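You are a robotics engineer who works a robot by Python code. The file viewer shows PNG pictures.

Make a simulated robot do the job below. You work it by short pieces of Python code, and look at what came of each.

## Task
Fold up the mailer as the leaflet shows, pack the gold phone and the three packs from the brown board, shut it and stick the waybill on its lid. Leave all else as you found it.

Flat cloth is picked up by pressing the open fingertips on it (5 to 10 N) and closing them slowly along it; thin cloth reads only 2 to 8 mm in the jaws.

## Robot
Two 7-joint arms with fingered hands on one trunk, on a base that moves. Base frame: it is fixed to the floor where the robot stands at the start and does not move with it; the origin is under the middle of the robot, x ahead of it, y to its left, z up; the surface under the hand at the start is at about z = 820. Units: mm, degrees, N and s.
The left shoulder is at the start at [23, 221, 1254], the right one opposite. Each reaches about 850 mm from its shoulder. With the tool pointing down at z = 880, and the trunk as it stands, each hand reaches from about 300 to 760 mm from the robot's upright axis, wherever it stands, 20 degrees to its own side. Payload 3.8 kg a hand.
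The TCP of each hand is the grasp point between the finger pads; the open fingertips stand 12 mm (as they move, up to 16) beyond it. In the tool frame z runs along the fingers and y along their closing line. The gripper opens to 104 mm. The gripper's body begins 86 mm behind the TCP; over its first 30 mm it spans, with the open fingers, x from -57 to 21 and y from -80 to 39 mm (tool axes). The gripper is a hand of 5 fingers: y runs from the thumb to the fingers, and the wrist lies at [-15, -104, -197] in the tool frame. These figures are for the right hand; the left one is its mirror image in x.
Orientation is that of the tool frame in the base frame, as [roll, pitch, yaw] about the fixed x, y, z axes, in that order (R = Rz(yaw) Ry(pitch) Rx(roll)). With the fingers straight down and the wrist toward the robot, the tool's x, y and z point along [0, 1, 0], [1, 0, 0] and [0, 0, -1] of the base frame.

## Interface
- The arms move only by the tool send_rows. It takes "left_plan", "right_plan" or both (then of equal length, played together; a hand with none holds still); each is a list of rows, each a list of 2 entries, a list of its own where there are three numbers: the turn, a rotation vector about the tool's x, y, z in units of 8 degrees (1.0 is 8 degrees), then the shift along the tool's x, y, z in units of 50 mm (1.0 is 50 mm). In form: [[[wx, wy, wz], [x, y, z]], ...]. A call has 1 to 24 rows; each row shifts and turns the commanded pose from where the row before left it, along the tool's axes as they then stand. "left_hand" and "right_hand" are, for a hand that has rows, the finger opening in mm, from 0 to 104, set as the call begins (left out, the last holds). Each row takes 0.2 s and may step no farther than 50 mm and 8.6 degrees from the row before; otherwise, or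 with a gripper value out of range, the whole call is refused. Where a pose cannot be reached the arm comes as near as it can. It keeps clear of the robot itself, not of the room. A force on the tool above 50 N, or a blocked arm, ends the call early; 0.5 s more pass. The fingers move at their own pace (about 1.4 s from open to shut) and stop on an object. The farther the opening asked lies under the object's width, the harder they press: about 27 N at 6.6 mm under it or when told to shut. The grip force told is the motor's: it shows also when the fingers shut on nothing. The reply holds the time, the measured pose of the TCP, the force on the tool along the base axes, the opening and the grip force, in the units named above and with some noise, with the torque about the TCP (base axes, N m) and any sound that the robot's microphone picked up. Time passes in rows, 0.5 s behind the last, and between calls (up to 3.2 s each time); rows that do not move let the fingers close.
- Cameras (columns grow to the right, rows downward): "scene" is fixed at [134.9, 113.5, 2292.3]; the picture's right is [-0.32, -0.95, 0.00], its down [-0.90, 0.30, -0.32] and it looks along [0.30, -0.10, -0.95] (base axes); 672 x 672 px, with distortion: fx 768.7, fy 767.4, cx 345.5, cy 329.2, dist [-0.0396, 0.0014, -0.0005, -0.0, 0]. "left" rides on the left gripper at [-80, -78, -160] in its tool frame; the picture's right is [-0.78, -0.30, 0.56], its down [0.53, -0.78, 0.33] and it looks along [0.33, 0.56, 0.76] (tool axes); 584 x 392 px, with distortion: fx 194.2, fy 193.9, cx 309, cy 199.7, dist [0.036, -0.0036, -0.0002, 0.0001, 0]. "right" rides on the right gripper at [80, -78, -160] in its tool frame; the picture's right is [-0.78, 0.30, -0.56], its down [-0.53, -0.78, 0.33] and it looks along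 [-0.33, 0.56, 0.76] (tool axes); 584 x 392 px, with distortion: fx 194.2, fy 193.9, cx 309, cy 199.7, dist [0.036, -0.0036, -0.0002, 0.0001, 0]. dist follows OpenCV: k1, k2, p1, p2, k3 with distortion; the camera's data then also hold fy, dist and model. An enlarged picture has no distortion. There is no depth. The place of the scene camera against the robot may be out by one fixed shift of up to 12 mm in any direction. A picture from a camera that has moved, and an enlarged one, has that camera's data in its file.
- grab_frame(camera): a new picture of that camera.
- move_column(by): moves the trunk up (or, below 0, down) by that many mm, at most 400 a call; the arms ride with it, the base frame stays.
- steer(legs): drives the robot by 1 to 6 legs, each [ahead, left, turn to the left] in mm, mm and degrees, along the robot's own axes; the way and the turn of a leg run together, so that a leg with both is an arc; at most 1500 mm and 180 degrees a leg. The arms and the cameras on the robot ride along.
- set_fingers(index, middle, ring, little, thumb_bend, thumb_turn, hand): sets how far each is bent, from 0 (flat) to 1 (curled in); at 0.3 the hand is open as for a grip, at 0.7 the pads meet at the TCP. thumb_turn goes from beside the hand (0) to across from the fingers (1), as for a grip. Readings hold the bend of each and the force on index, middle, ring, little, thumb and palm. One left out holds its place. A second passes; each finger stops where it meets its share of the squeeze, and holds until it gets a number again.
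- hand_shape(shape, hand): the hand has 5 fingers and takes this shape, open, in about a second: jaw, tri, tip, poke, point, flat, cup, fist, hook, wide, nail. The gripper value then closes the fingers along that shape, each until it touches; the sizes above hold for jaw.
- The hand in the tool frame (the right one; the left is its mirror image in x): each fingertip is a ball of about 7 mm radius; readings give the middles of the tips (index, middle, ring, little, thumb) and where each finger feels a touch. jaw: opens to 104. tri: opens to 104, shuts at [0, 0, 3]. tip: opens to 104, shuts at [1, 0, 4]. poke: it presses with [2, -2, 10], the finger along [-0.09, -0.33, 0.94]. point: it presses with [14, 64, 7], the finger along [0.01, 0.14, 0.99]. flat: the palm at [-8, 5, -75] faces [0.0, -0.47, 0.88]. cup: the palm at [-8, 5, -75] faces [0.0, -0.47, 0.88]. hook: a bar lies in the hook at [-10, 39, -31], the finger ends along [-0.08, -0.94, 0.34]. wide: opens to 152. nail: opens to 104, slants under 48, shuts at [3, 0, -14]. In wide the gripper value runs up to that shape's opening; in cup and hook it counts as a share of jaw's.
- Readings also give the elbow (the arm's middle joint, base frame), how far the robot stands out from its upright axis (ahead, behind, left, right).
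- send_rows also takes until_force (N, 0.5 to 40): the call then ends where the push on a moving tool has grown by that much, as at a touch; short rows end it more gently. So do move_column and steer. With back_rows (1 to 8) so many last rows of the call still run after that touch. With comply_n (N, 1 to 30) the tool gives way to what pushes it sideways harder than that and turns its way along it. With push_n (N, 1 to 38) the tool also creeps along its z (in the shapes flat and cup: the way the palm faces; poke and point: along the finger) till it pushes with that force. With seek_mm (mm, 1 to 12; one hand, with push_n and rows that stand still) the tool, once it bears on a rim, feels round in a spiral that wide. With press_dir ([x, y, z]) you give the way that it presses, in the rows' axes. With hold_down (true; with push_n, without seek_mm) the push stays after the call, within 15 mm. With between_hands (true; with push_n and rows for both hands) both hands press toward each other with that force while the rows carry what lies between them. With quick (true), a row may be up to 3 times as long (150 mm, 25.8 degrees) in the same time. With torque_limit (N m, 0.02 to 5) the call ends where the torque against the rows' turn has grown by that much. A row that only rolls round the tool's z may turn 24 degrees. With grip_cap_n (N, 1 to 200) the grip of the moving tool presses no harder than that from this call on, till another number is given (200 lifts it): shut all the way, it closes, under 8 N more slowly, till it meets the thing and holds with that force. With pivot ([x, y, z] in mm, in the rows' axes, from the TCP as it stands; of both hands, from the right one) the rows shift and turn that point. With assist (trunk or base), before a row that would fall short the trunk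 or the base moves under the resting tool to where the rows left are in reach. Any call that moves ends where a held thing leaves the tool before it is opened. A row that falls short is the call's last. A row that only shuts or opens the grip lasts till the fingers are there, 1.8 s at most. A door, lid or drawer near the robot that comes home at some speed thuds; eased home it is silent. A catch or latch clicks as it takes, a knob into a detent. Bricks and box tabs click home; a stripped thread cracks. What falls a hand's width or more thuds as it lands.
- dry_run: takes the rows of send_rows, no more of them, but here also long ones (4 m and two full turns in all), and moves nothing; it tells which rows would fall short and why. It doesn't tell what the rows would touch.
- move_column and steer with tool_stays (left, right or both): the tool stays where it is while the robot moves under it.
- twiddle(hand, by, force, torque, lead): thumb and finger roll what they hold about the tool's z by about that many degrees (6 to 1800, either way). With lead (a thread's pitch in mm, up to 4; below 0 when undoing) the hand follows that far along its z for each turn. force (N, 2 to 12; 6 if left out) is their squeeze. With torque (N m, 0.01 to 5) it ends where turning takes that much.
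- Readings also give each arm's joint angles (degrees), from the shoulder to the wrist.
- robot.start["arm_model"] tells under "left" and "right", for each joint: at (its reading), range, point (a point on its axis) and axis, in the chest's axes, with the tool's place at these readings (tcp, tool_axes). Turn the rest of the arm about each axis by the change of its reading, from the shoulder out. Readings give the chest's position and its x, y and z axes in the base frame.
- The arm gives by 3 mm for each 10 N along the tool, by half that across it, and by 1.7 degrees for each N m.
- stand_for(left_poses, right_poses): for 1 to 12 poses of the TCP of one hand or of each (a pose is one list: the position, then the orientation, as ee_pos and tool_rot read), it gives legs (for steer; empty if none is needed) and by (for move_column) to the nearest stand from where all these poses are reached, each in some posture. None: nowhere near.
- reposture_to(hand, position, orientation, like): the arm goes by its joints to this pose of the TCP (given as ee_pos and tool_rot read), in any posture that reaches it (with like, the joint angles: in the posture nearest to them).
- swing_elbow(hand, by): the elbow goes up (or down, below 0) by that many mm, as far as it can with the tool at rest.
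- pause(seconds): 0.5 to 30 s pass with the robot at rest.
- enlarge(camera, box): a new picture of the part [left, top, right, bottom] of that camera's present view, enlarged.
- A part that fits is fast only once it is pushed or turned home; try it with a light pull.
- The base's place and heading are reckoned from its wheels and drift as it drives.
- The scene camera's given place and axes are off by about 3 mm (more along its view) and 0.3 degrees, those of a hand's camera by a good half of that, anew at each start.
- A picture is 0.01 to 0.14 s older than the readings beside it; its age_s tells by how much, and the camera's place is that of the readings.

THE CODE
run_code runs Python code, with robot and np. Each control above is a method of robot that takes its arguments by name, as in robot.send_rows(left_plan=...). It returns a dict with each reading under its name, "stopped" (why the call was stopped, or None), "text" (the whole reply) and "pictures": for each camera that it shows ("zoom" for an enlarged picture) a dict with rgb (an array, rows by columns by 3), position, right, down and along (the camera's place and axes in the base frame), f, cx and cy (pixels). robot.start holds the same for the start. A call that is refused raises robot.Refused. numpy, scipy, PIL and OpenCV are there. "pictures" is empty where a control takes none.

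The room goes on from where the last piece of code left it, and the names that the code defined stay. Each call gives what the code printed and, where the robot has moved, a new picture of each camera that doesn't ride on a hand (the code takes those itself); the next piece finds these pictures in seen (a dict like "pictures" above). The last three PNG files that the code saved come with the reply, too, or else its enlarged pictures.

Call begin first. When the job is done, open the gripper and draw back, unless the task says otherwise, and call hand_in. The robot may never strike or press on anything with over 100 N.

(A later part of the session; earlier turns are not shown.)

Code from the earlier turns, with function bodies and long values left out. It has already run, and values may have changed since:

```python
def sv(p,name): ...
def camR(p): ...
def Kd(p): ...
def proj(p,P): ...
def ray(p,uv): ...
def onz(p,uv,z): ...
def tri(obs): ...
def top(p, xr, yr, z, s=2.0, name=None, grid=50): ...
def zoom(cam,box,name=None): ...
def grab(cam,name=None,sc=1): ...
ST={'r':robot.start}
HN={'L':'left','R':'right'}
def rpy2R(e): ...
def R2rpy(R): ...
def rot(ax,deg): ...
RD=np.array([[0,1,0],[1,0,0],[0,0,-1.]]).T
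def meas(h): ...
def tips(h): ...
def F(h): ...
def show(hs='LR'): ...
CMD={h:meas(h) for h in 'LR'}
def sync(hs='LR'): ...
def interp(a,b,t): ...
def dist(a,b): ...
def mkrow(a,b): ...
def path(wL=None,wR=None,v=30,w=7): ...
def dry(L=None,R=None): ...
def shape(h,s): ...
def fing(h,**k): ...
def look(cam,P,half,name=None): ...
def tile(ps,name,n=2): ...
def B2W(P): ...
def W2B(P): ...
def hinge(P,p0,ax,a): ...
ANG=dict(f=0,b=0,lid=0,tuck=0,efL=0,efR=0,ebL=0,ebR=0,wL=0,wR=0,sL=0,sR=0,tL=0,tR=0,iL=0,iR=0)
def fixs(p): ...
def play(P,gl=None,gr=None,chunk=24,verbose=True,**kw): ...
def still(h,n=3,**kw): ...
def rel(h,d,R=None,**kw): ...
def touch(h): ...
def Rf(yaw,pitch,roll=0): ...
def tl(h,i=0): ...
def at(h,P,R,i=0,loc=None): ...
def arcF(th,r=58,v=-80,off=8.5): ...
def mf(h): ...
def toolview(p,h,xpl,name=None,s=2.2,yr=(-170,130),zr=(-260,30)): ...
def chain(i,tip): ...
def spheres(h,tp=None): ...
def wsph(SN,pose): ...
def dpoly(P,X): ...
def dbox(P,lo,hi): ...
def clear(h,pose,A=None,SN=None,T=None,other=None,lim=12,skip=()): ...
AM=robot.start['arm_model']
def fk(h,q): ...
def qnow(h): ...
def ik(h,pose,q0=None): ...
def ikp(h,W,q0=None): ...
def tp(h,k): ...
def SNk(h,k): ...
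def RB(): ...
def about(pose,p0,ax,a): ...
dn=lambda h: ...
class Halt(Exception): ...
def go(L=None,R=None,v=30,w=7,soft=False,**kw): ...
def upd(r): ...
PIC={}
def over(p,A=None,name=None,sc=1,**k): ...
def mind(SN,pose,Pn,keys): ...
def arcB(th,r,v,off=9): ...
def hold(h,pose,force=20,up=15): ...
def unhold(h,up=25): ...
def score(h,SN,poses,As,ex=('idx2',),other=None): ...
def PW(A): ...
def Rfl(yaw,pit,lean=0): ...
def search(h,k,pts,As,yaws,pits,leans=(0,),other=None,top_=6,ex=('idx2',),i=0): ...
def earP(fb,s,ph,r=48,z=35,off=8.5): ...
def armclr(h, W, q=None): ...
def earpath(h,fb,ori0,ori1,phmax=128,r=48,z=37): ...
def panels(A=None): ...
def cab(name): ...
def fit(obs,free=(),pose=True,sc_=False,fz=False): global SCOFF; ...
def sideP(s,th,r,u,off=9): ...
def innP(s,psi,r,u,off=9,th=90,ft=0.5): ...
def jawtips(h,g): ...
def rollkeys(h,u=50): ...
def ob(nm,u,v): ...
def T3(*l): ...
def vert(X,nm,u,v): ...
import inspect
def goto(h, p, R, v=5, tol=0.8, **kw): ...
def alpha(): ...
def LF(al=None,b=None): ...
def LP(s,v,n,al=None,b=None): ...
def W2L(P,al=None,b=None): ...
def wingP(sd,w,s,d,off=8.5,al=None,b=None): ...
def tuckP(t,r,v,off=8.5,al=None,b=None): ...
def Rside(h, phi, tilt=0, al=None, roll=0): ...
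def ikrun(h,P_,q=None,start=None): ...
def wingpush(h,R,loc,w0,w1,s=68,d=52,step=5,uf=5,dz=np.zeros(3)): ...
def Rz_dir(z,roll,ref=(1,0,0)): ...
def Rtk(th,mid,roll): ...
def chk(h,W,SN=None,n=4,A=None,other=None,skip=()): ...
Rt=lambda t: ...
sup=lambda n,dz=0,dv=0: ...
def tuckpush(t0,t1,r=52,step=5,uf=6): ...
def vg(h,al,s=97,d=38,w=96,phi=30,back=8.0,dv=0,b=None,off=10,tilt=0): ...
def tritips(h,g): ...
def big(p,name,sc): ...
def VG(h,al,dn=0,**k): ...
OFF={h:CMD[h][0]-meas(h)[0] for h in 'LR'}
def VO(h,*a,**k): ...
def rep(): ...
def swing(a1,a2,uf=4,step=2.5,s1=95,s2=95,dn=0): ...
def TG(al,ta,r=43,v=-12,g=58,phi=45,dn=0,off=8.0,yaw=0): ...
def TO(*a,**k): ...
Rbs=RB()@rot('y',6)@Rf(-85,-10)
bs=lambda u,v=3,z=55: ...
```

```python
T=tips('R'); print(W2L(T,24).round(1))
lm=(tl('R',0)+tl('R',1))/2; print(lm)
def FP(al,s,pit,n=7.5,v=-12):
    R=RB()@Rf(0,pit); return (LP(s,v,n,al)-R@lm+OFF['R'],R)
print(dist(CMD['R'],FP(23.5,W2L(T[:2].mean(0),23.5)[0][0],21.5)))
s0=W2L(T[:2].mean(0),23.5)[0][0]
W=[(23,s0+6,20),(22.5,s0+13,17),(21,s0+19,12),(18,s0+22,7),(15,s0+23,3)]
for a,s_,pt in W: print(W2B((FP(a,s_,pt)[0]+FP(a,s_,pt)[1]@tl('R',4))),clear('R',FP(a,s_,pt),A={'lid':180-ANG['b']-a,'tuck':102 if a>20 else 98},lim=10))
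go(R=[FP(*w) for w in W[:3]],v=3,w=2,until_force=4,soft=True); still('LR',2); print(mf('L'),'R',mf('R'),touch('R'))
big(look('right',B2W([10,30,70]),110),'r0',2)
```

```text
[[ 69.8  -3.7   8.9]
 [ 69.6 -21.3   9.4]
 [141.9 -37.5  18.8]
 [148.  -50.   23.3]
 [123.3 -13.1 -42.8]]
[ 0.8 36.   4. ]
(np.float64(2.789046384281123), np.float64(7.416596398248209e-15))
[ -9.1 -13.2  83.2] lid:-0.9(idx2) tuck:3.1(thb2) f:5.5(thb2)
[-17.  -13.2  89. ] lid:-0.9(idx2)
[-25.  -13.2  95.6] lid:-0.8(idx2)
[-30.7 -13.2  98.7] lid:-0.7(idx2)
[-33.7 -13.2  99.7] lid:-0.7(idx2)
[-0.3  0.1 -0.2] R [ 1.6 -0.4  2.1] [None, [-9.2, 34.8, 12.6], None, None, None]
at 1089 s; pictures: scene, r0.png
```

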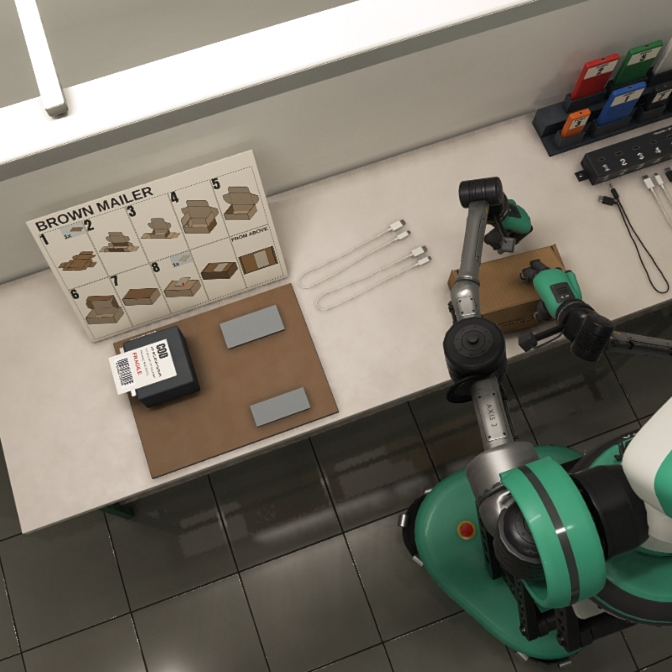

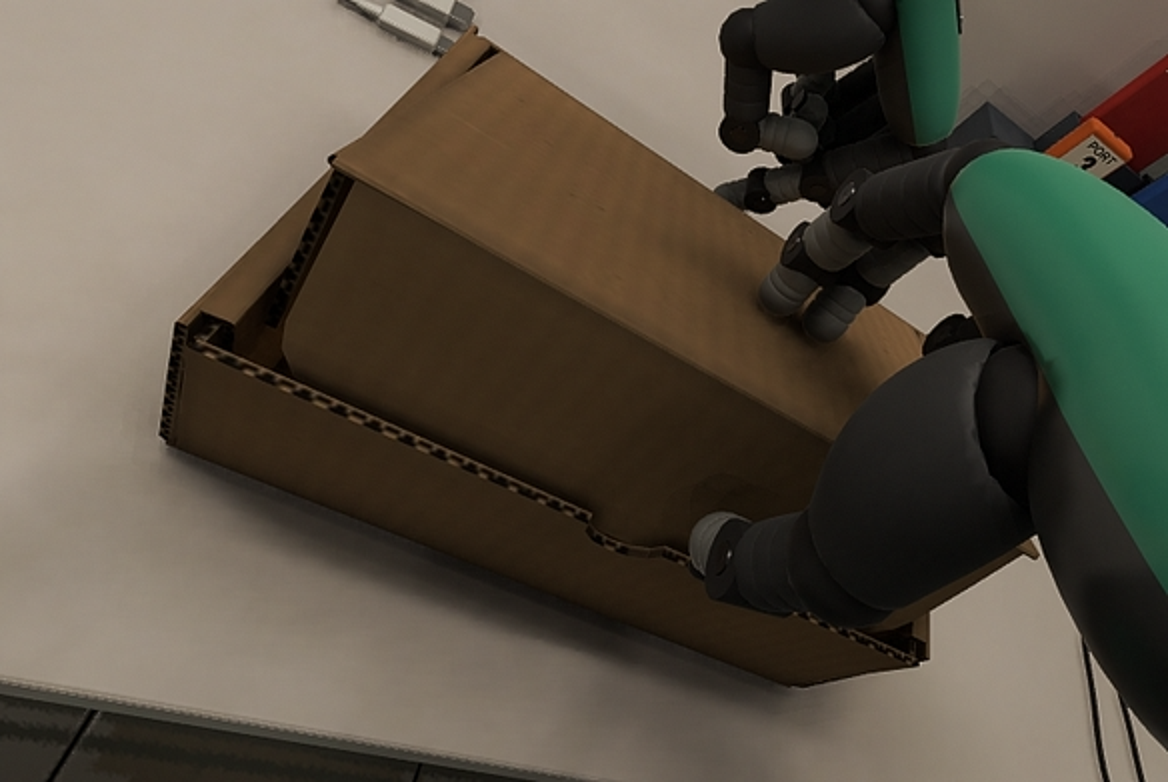

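```python
s1=s0+19
for a,pt in ((16,8),(11,4),(6,2)):
    go(R=FP(a,s1,pt),v=3,w=2,until_force=4,soft=True); still('R',2); print(a,'R',mf('R'),touch('R'),W2B(tips('R')[1]))
big(look('right',B2W([30,20,70]),120),'r0',2)
big(grab('left'),'l',2)
```

```text
16 R [ 1.6 -0.7  2.4] [None, [-9.5, 34.3, 11.8], None, None, None] [ 44.1 -21.8 102.6]
11 R [1.5 0.5 1.9] [None, [-11.4, 34.3, 12.8], None, None, None] [ 41.8 -24.2  98. ]
6 R [-0.2 -0.2  2.2] [None, [-12.1, 34.9, 12.4], None, None, None] [ 40.1 -22.8  87.2]
at 1094 s; pictures: scene, r0.png, l.png
```

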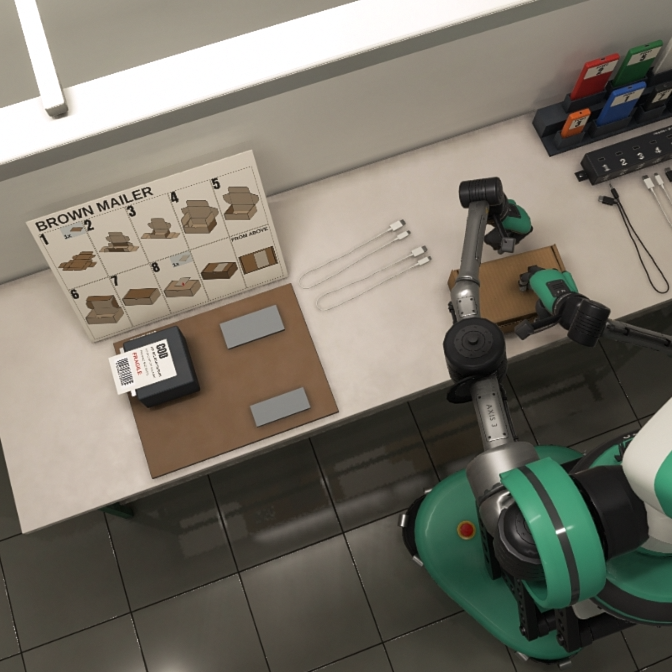

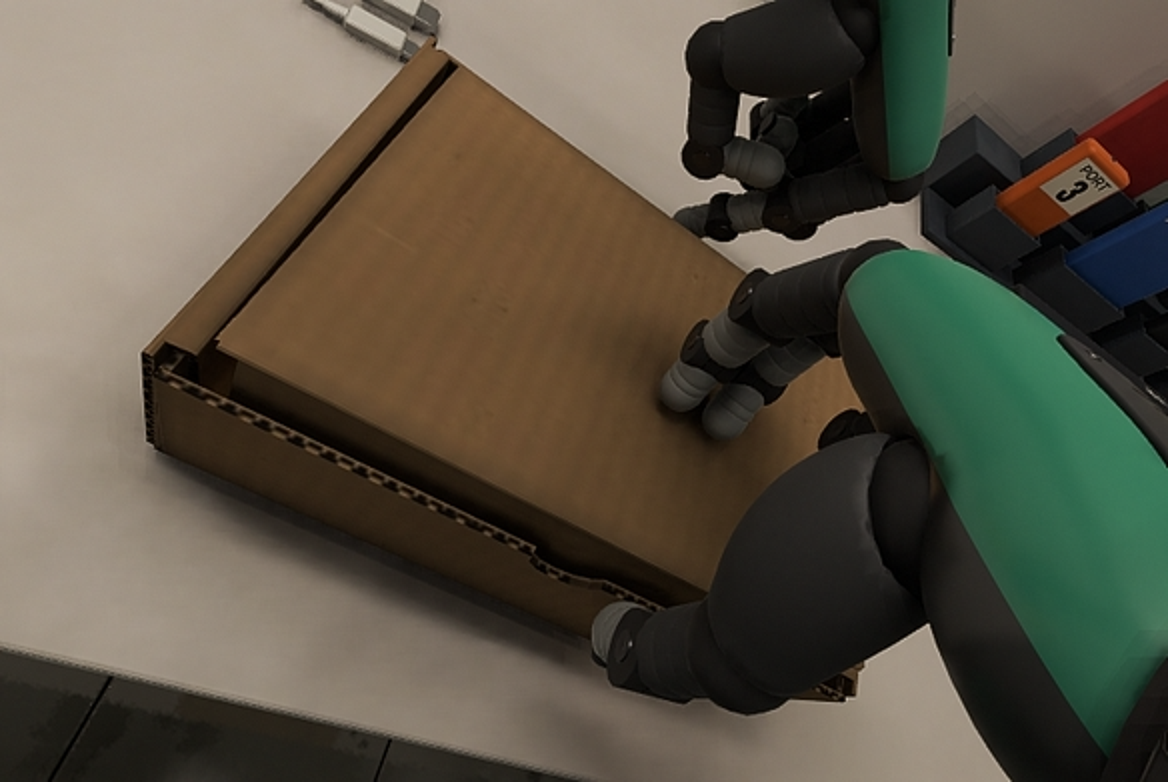

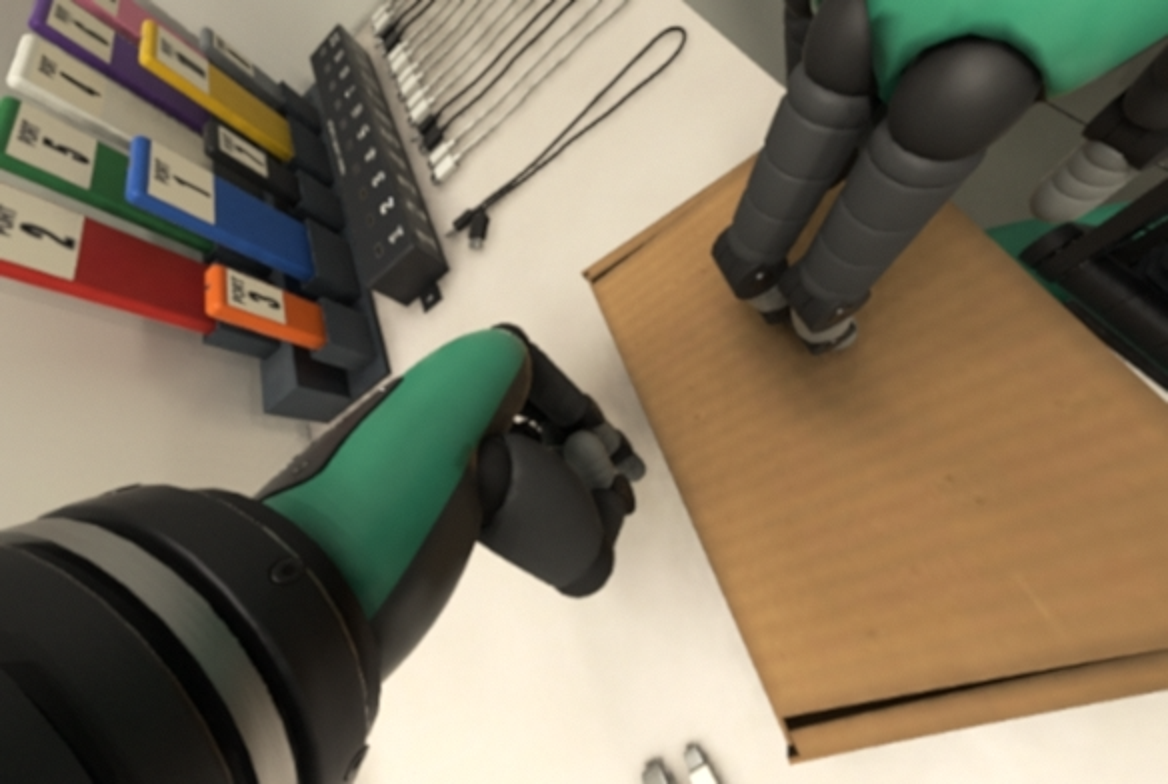

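```python
go(L=[bs(149,10,75),bs(149,80,105),(B2W([100,190,150]),Rbs)],v=20)
Rv=Rside('L',10,0,al=20)
pv=B2W([50,215,95]); print(dry(L=(pv,Rv)),chk('L',[(pv,Rv)]),armclr('L',[(pv,Rv)]))
go(L=(pv,Rv),v=20,w=6)
for k in range(7):
    r=rel('R',[0,0,-2],v=2,until_force=5,soft=True); still('R',2); print(W2B(tips('R')[1]).round(1),mf('R'),touch('R'))
    if mf('R')[2]>6: break
big(look('left',B2W([50,60,70]),110),'l',2)
big(look('right',B2W([30,20,70]),120),'r0',2)
```

```text
left hand would fall short: row 1 (row 1: the arm is stretched; short by 9.0 mm and 10.0 degrees; the last pose is in reach with the trunk moved by -100.0 mm; with assist the robot looks for a place from which the rows are in reach)
left fingertips at the last pose, as now bent (base frame): [[579.0, -182.0, 918.0], [596.0, -134.0, 918.0], [611.0, -126.0, 910.0], [622.0, -121.0, 905.0], [581.0, -138.0, 922.0]] ['board:-41.7(wrist) table:-11.2(wrist)'] [-8]
  >> left hand out of reach, approached as far as the arm can: row 15 (row 15: the arm is stretched; short by 4.0 mm and 5.0 degrees)
L p [ 586.6 -183.7  923.3] rpy [110.5  18.9  -3.2] F [-0.1 -0.6  0.7] gap 0.1 ff [0.0, 0.0, 0.0, 0.0, 0.0, 0.1] q [54, 22, -47, 12, -25, 109, 82]
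R p [ 516.4 -401.7  912.2] rpy [177.8   0.   84.8] F [ 0.5  0.4 -0.1] gap 57.9 ff [0.1, 0.0, 0.0, 0.1, 0.1, 0.1] q [31, 22, -54, 119, 1, -98, 61]
Traceback (most recent call last):
  File "code167", line 4, in <module>
    go(L=(pv,Rv),v=20,w=6)
    ~~^^^^^^^^^^^^^^^^^^^^
  File "code30", line 9, in go
    show(); raise Halt('move halted')
            ^^^^^^^^^^^^^^^^^^^^^^^^^
Halt: move halted
at 1100 s; pictures: scene
```

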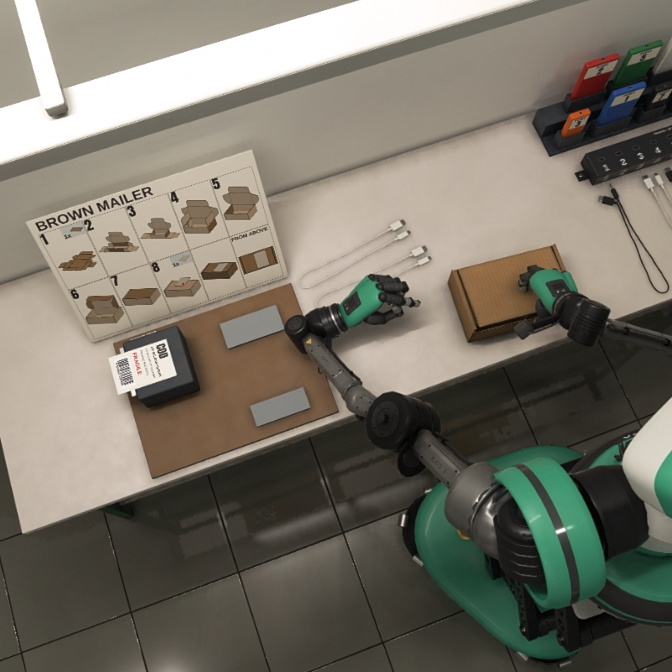

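```python
sync('L'); p_,R_=meas('L'); print('wrist',p_+R_@[15,-104,-197],'cam',p_+R_@[-80,-78,-160],clear('L',meas('L'),lim=30))
go(L=(p_+[-20,0,75],R_),v=15); show('L')
p=zoom('scene',[100,200,450,490],'a.png')
big(look('left',B2W([50,60,70]),110),'l',2)
```

```text
wrist [603.9  36.6 891.6] cam [515.4  -2.3 933.1] board:1.6(wrist)
L p [ 564.9 -183.3  997.3] rpy [110.9  19.   -2.8] F [-0.6 -0.1  0.1] gap 0.1 ff [0.1, 0.0, 0.0, 0.1, 0.0, 0.0] q [39, 44, -41, 60, -18, 88, 94]
at 1102 s; pictures: scene, a.png, l.png
```

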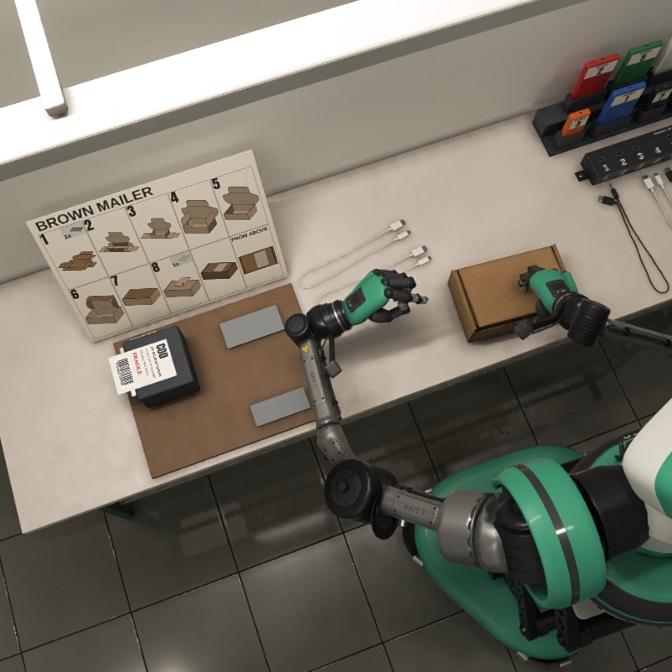

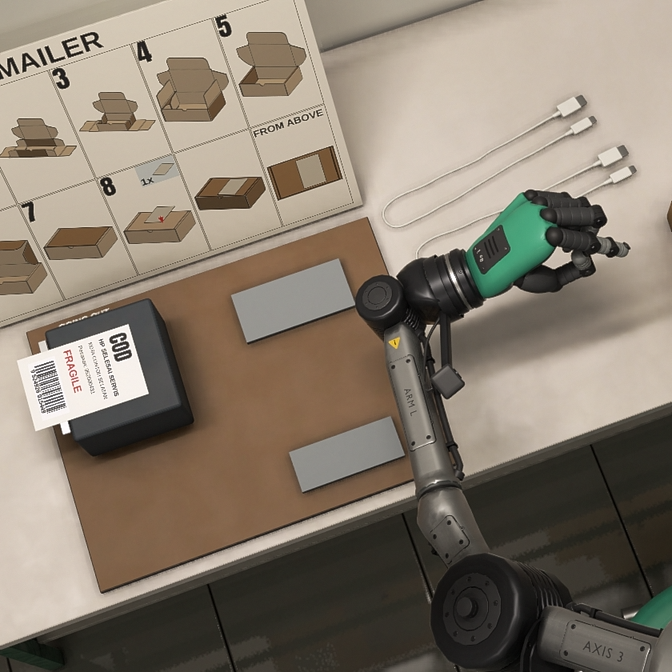

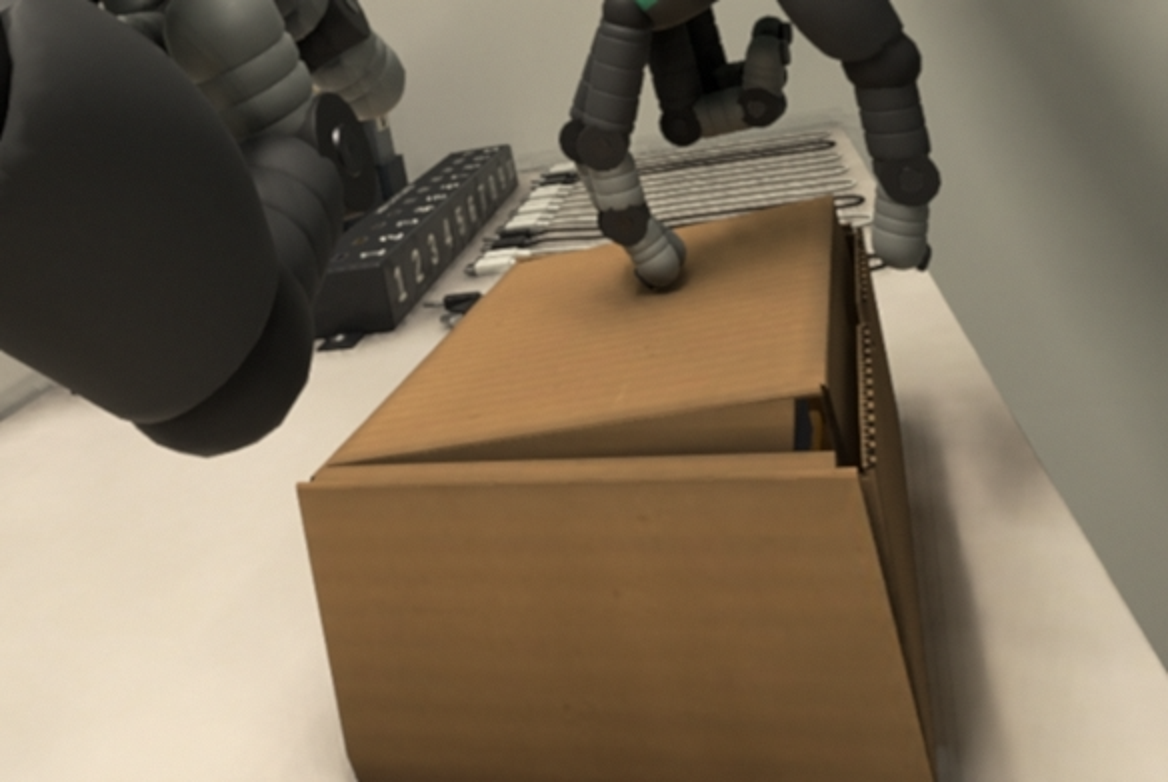

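```python
for k in range(9):
    r=rel('R',[0,0,-2],v=2,until_force=5,soft=True); still('R',2); print(W2B(tips('R')[1]).round(1),mf('R'),touch('R'))
    if mf('R')[2]>6: break
big(look('left',B2W([50,60,70]),110),'l',2)
big(look('right',B2W([30,20,70]),120),'r0',2)
```

```text
[ 40.2 -22.5  86.3] [-0.1 -0.   2. ] [None, [-12.1, 35.1, 11.9], None, None, None]
[ 40.9 -22.4  84.3] [-0.6 -0.3  2.9] [None, [-12.4, 34.9, 11.8], None, None, None]
[ 40.7 -22.2  82.1] [-0.5 -0.1  2.1] [None, [-11.5, 34.7, 13.1], None, None, None]
[ 40.9 -22.3  79.9] [-0.4 -0.9  1.7] [None, [-11.8, 36.0, 12.1], None, None, None]
[ 39.8 -22.   78.3] [-0.6  0.9  2.3] [None, [-11.3, 35.7, 12.6], None, None, None]
[ 40.  -22.1  77.6] [-0.1  0.9  3.7] [None, [-11.2, 37.0, 12.3], None, None, None]
[ 40.  -23.8  76.7] [-0.3  0.2  6.5] [None, [-10.6, 34.6, 12.2], None, None, None]
at 1110 s; pictures: scene, l.png, r0.png
```

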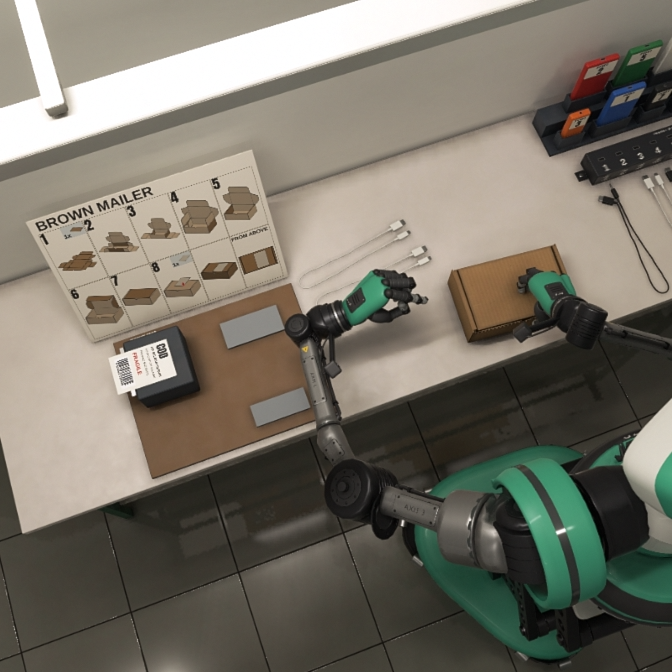

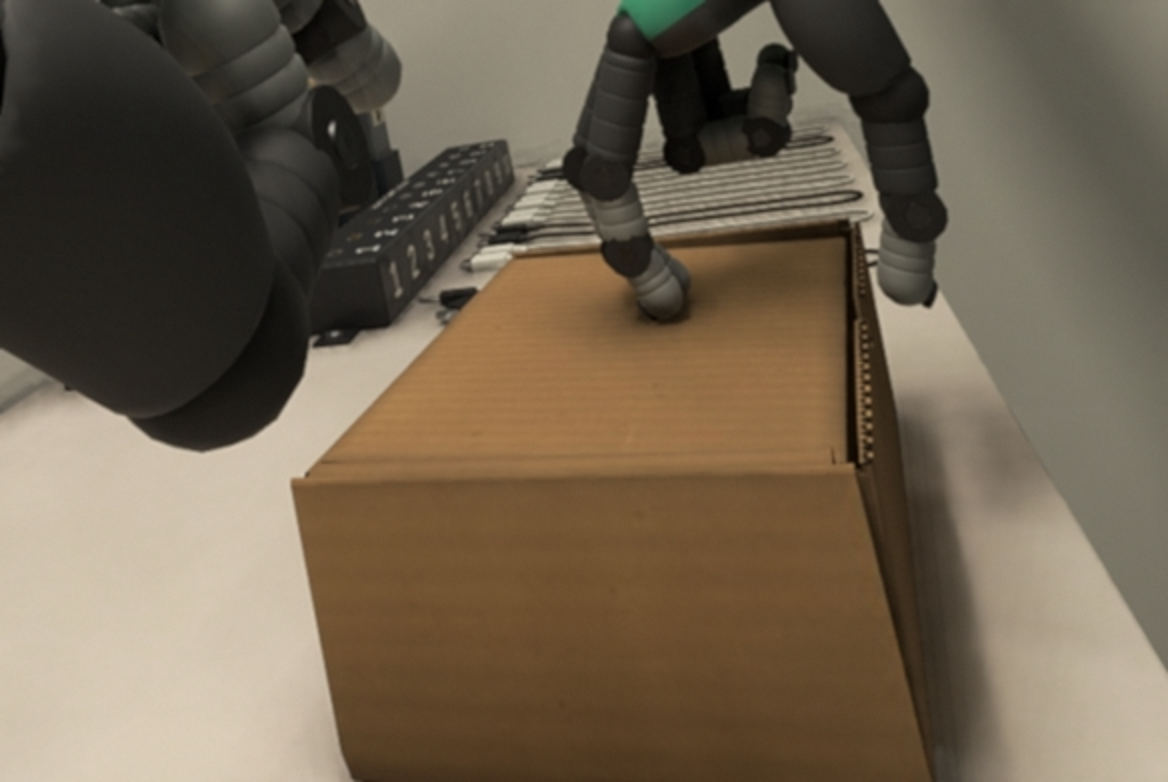

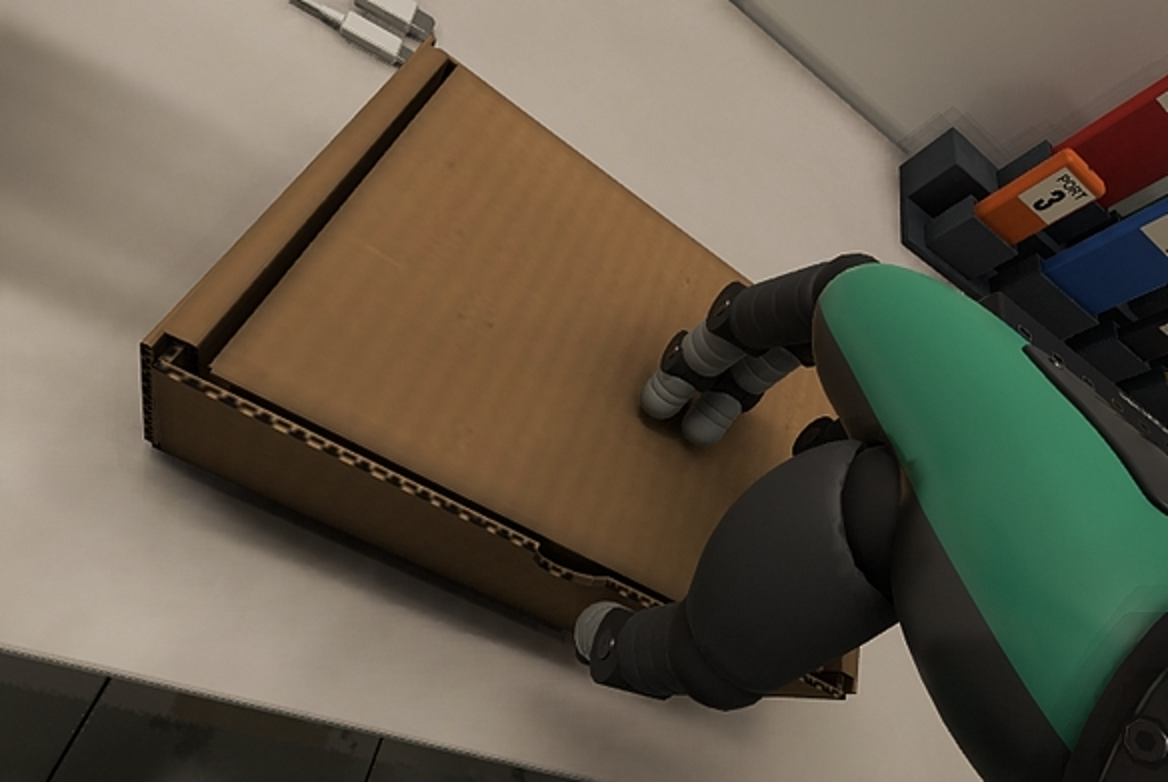

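```python
upd(robot.pause(seconds=3))
for k in range(9):
    r=rel('R',[0,0,2],v=2); still('R',2); print(W2B(tips('R')[1]).round(1),mf('R'),ST['r']['right_finger forces'][:2],touch('R'))
upd(robot.pause(seconds=2))
big(look('left',B2W([50,60,70]),110),'l',2)
```

```text
[ 39.  -23.2  78.2] [-1.4  0.2  3.9] [0.1, 3.1] [None, [-10.4, 36.4, 11.3], None, None, None]
[ 42.5 -23.3  76.6] [ 0.1  0.3 -0.2] [0.1, 0.0] None
[ 42.9 -21.   78.5] [ 0.1 -0.2  0.1] [0.1, 0.0] None
[ 43.1 -22.1  81.7] [ 0.2 -0.1 -0.1] [0.1, 0.0] None
[ 42.7 -23.9  83.1] [-0.1 -0.1 -0. ] [0.0, 0.1] None
[ 44.4 -22.   84.2] [0.3 0.  0.3] [0.0, 0.1] None
[ 43.8 -23.4  87.4] [-0.1 -0.4 -0.1] [0.1, 0.0] None
[ 43.9 -22.8  89.5] [-0.3  0.   0. ] [0.1, 0.1] None
[ 43.9 -20.9  90.5] [ 0.2 -0.2 -0.2] [0.1, 0.0] None
at 1125 s; pictures: scene, l.png
```

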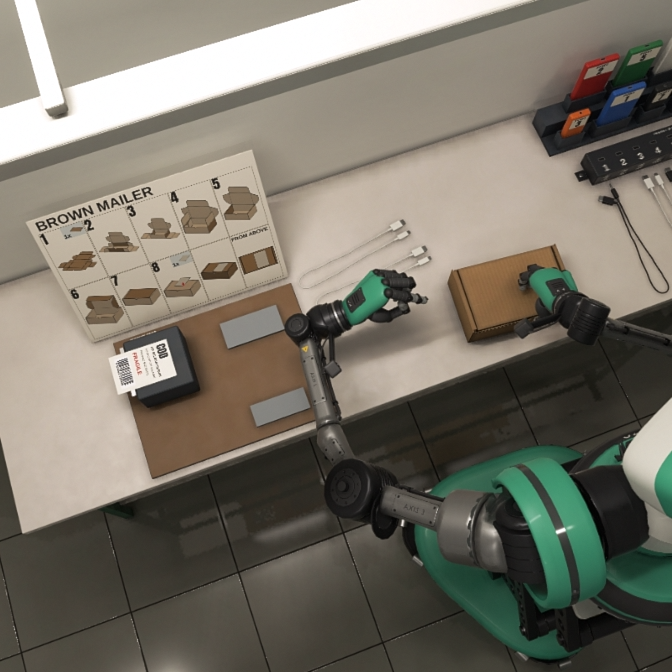

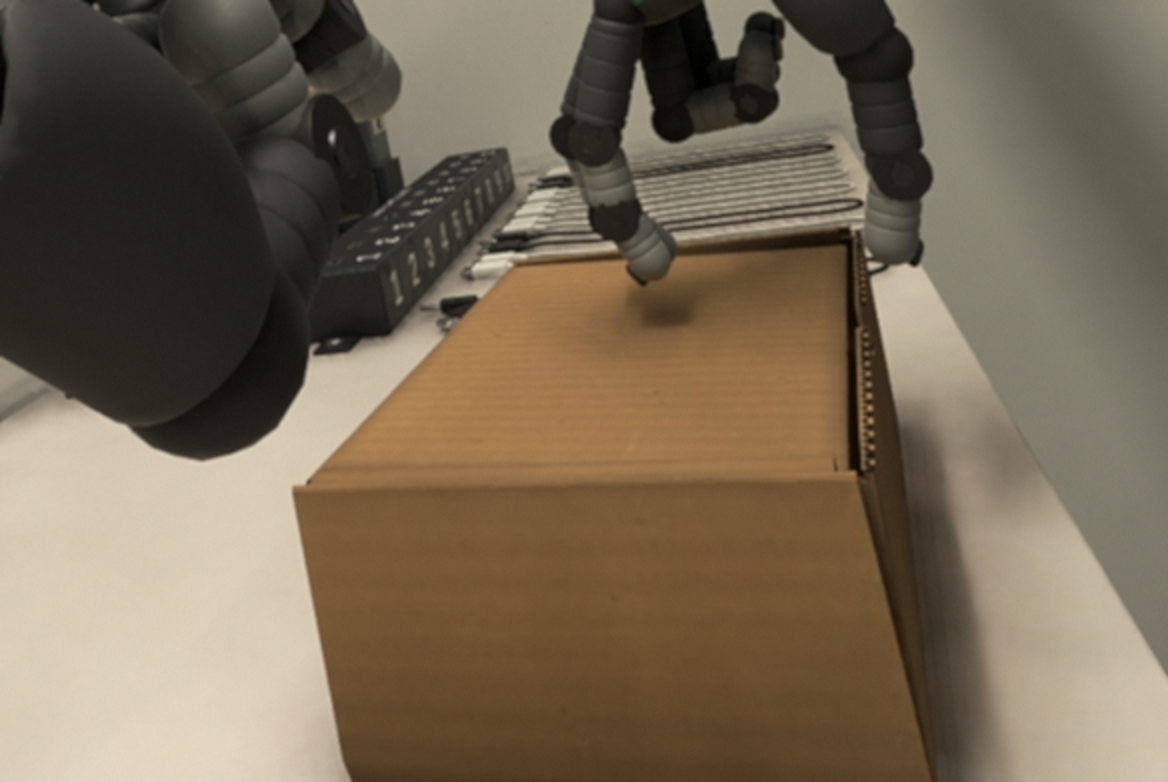

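```python
go(R=[(CMD['R'][0]+[0,0,60],CMD['R'][1]),(np.array([470,-600,1000.]),RD)],v=30)
big(zoom('scene',[430,215,590,375]),'s',1.5)
big(zoom('scene',[95,310,215,430]),'a',1.5)
print(ST['r']['robot x, y, heading'],ST['r']['chest position'],ST['r']['stands out'])
```

```text
[87.2, -375.9, 0.1] [78.2, -375.3, 1233.7] [553.0, 363.0, 477.0, 534.0]
at 1127 s; pictures: scene, s.png, a.png
```

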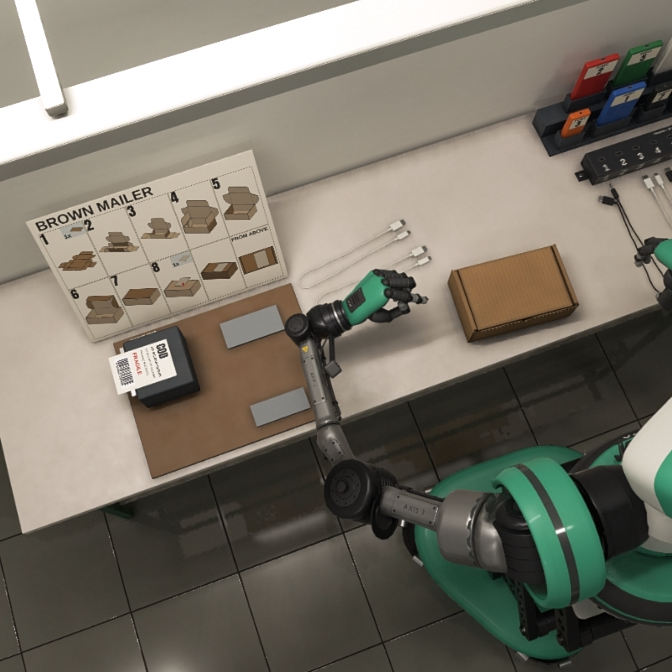

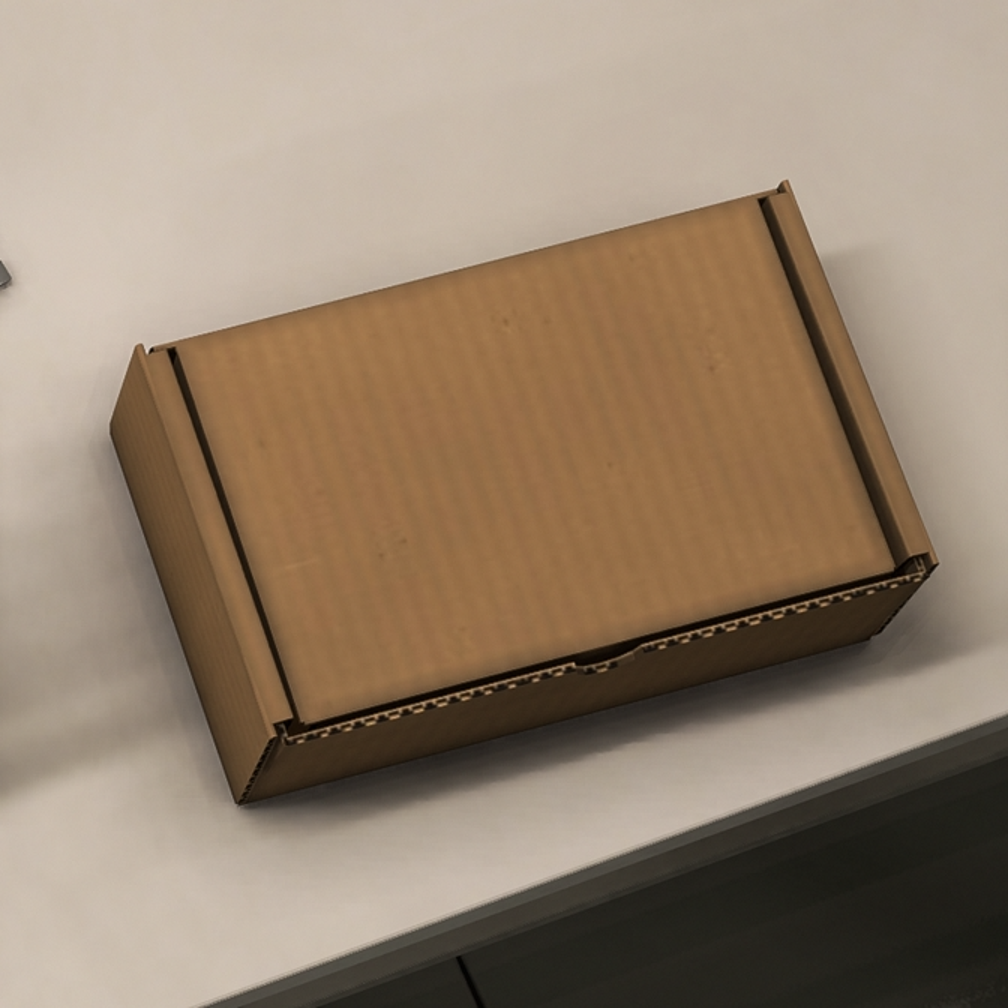

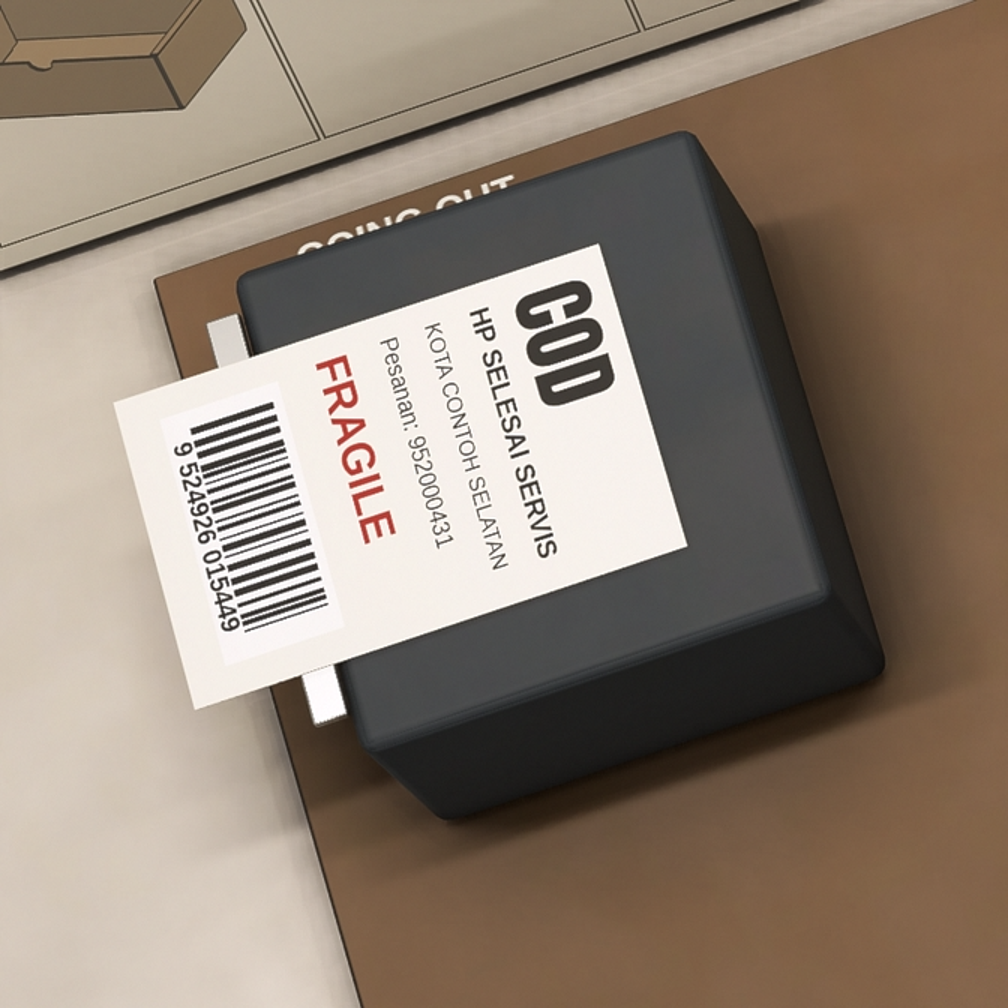

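```python
fit({'s':[('sL',0,240,805),('sL',3,110,427),('sL',2,139,346),('sR',2,787,182),('sR',1,938,562),('f',1,287,741),('f',2,924,574),('base',3,873,635),('lid',0,175,349),('lid',3,759,200),('lid',1,301,724),('lid',2,895,568)]},free=('b','f','lid'))
ANG.update(tuck=90,wL=88,wR=88); print(alpha())
pa=fixs(PIC['a'][0])
def pix(p,sc,uv,z): return onz(p,[[(uv[0]+.5)/sc-.5,(uv[1]+.5)/sc-.5]],z)[0]
print('bottom',pix(pa,1.5,(884,668),828),pix(pa,1.5,(447,819),828))
for z in (885,895,905): print(z,'top',pix(pa,1.5,(829,598),z).round(1),pix(pa,1.5,(368,750),z).round(1),'label',[pix(pa,1.5,c,z)[:2].round(1).tolist() for c in ((114,403),(194,709),(687,546),(598,244))])
def Rup(yaw,pit,roll=0):
    # palm up: tool y down, z along heading yaw, pitched down by pit
    z=np.array([1.,0,0]); y=np.array([0,0,-1.]); return rot('z',yaw)@rot('y',pit)@np.c_[np.cross(y,z),y,z]@rot('z',roll)
from scipy.spatial.transform import Rotation as Ro
def rpy(R): return Ro.from_matrix(R).as_euler('xyz',degrees=True).round(2).tolist()
poses=[[640,385,895]+rpy(Rup(-88,0)),[640,440,895]+rpy(Rup(-88,0)),[640,440,980]+rpy(Rup(-88,0))]
print(robot.stand_for(left_poses=poses)['text'])
print(robot.stand_for(left_poses=[list(B2W([20,0,110]))+rpy(Rup(-5,25)),list(B2W([0,0,160]))+rpy(Rup(-5,10))])['text'])
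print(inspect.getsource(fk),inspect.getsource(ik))
```

```text
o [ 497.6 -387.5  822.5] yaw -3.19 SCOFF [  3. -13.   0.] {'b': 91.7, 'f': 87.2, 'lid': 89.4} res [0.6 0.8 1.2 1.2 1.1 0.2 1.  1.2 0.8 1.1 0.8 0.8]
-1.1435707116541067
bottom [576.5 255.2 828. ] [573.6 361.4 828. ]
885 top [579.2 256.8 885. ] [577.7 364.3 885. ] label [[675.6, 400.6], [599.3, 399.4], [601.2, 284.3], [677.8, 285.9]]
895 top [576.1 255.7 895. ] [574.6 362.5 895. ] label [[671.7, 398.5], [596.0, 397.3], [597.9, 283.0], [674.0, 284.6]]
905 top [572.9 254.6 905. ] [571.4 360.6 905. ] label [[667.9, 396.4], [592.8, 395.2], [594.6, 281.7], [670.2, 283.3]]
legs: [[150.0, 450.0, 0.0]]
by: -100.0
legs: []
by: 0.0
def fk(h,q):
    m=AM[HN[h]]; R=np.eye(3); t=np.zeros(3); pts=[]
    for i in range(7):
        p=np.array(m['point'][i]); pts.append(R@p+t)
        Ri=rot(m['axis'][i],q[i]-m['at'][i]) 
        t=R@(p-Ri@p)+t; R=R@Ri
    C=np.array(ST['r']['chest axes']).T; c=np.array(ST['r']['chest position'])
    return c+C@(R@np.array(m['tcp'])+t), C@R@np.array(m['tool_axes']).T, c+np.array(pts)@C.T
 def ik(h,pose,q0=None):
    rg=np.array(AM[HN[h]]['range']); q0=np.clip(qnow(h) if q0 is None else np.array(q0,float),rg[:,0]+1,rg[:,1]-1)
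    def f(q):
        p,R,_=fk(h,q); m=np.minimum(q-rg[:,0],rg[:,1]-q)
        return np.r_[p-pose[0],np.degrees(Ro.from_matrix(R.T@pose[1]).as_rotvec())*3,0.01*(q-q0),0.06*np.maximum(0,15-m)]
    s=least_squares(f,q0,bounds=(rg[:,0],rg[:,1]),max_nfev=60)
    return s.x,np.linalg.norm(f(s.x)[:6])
at 1127 s; pictures: scene
```

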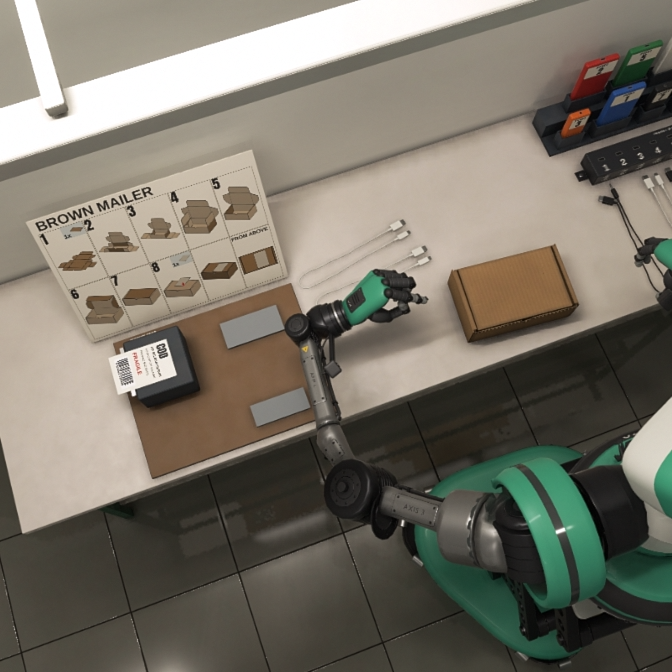

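```python
rng=np.random.default_rng(0)
def multi(h,ps,n=14):
    rg=np.array(AM[HN[h]]['range']); out=[]
    for i in range(n):
        q=np.r_[rng.uniform([10,15,-90,50],[80,70,-10,110]),rng.uniform(rg[4:,0],rg[4:,1])*0.9]
        q,e=ik(h,ps,q); q,e=ik(h,ps,q)
        if e<1: out.append((q.round(0).astype(int).tolist(),fk(h,q)[2][3].round(0).tolist()))
    return out
sh=np.array([150-87,200+376,-60.])
for o in multi('L',(np.array([634,388,897.])-sh,Rup(-89,0))): print('pick',o)
sh=np.array([110-87,-500+376,0.])
for o in multi('L',(B2W([20,0,110])-sh,Rup(-3,25))): print('place',o)
show()
```

```text
pick ([73, 65, -91, 86, 140, -60, 87], [258.0, 98.0, 1178.0])
pick ([23, 36, -8, 86, -89, 93, -78], [226.0, 16.0, 1018.0])
pick ([48, 62, -57, 86, -55, 67, -86], [241.0, 92.0, 1129.0])
pick ([30, 51, -28, 86, -73, 79, -80], [228.0, 64.0, 1068.0])
pick ([37, 57, -41, 86, -64, 73, -82], [233.0, 81.0, 1098.0])
pick ([51, 63, -61, 86, -53, 66, -87], [243.0, 93.0, 1135.0])
pick ([56, 64, -69, 86, -50, 64, -88], [247.0, 96.0, 1147.0])
pick ([70, 65, -87, 86, -41, 60, -93], [256.0, 98.0, 1173.0])
pick ([103, 60, -132, 86, -16, 54, -108], [286.0, 86.0, 1239.0])
pick ([56, 64, -68, 86, -50, 64, -88], [246.0, 95.0, 1146.0])
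pick ([40, 59, -46, 86, 119, -71, 97], [235.0, 85.0, 1108.0])
pick ([34, 55, -36, 86, -67, 75, -81], [231.0, 76.0, 1089.0])
pick ([33, 55, -35, 86, 112, -76, 99], [230.0, 74.0, 1085.0])
place ([-11, -13, -21, 135, 158, 96, 2], [73.0, -232.0, 952.0])
place ([37, 45, -61, 135, 25, -94, -112], [253.0, 33.0, 1050.0])
place ([37, 45, -61, 135, 25, -94, -112], [253.0, 34.0, 1051.0])
place ([-11, -13, -21, 135, 158, 96, 2], [74.0, -232.0, 952.0])
place ([-11, -13, -21, 135, 157, 96, 2], [73.0, -232.0, 952.0])
place ([33, 43, -57, 135, 23, -95, -115], [244.0, 27.0, 1038.0])
place ([46, 48, -70, 135, 29, -91, -106], [272.0, 43.0, 1079.0])
place ([-11, -13, -21, 135, 157, 96, 2], [73.0, -232.0, 952.0])
place ([49, 48, -73, 135, -150, 90, 75], [277.0, 45.0, 1087.0])
place ([49, 48, -73, 135, -150, 90, 75], [277.0, 45.0, 1087.0])
L p [ 565.1 -183.3  997. ] rpy [110.8  19.   -2.9] F [-0.1 -0.3 -0.3] gap 0.1 ff [0.0, 0.0, 0.1, 0.0, 0.1, 0.0] q [39, 44, -41, 60, -17, 88, 95]
R p [ 470.3 -600.3  999.8] rpy [179.8  -0.1  90. ] F [ 0.2  0.4 -0.3] gap 58.3 ff [0.0, 0.0, 0.0, 0.0, 0.0, 0.0] q [7, 54, -7, 144, 37, -91, 44]
at 1127 s; pictures: none, as the robot has not moved
```

```python
def simpath(h,W,q,n=8):
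    out=[]; q=np.array(q,float); em=0
    for a,b in zip(W[:-1],W[1:]):
        for t in np.linspace(0,1,n+1)[1:]: q,e=ik(h,interp(a,b,t),q); em=max(em,e)
        out.append(q.round(0).astype(int).tolist())
    return round(em,1),out
sh1=np.array([150-87,200+376,-60.])
for bx,by,dz in ((90,-560,0),(90,-450,0),(90,-376,0),(90,-376,60)):
  sh2=np.array([bx-87,by+376,dz])
  W=[(np.array([634,388,897.])-sh1,Rup(-89,0)),(np.array([600,400,980.])-sh1,Rup(-89,0)),(np.array([600,300,1000.])-sh1,Rup(-45,15)),(B2W([20,0,170])-sh2,Rup(-3,20)),(B2W([20,0,110])-sh2,Rup(-3,20))]
  for q0 in ([48,62,-57,86,-55,67,-86],[40,59,-46,86,119,-71,97]):
    print((bx,by,dz),simpath('L',W,q0))
```

```text
(90, -560, 0) (np.float64(0.0), [[50, 74, -53, 100, -50, 69, -79], [59, 68, -58, 135, -112, 62, 20], [51, 63, -64, 141, -142, 84, 70], [56, 63, -81, 137, -151, 75, 76]])
(90, -560, 0) (np.float64(0.0), [[40, 71, -41, 100, 126, -72, 104], [16, 8, -6, 135, 34, -110, 164], [-5, -19, -9, 141, -19, -100, 169], [-13, -19, -7, 137, -16, -87, 169]])
(90, -450, 0) (np.float64(0.0), [[50, 74, -53, 100, -50, 69, -79], [59, 68, -58, 135, -112, 62, 20], [57, 37, -72, 132, -149, 99, 78], [70, 39, -94, 128, -149, 86, 90]])
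(90, -450, 0) (np.float64(22.3), [[40, 71, -41, 100, 126, -72, 104], [16, 8, -6, 135, 34, -110, 164], [-8, -23, -26, 135, -30, -95, 172], [-16, -23, -22, 131, -27, -83, 172]])
(90, -376, 0) (np.float64(0.0), [[50, 74, -53, 100, -50, 69, -79], [59, 68, -58, 135, -112, 62, 20], [66, 22, -81, 122, -147, 101, 86], [69, 23, -93, 118, -149, 91, 93]])
(90, -376, 0) (np.float64(48.5), [[40, 71, -41, 100, 126, -72, 104], [16, 8, -6, 135, 34, -110, 164], [-10, -23, -33, 131, -30, -91, 172], [-16, -23, -29, 126, -27, -79, 172]])
(90, -376, 60) (np.float64(0.0), [[50, 74, -53, 100, -50, 69, -79], [59, 68, -58, 135, -112, 62, 20], [68, 23, -93, 118, -149, 92, 92], [75, 20, -108, 112, -149, 81, 103]])
(90, -376, 60) (np.float64(45.4), [[40, 71, -41, 100, 126, -72, 104], [16, 8, -6, 135, 34, -110, 164], [-16, -23, -29, 126, -27, -79, 172], [-20, -23, -24, 119, -23, -68, 172]])
at 1127 s; pictures: none, as the robot has not moved
```

```python
W=[(np.array([560,-170,1060.]),CMD['L'][1]),(np.array([560,-150,1070.]),Rup(-89,0,-90)),(np.array([560,-130,1070.]),Rup(-89,0))]
print(dist(W[0],W[1]),dist(W[1],W[2]))
print(simpath('L',[CMD['L']]+W,qnow('L')),chk('L',W),dry(L=W))
```

```text
(np.float64(22.360679774997898), np.float64(109.7249311496938)) (np.float64(20.0), np.float64(89.99999999999999))
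(np.float64(14.9), [[39, 51, -38, 70, -14, 84, 101], [89, 48, -111, 54, 0, 115, -25], [115, 73, -125, 90, -28, 69, -93]]) [] left hand would fall short: row 2, 3 (row 2: joint 6 at its end (1 is at the shoulder); short by 8.0 mm and 45.0 degrees; another posture of the arm reaches the last pose; with assist the robot looks for a place from which the rows are in reach)
left fingertips at the last pose, as now bent (base frame): [[563.0, -132.0, 1069.0], [550.0, -83.0, 1074.0], [534.0, -75.0, 1078.0], [521.0, -69.0, 1080.0], [565.0, -88.0, 1073.0]]
at 1127 s; pictures: scene
```

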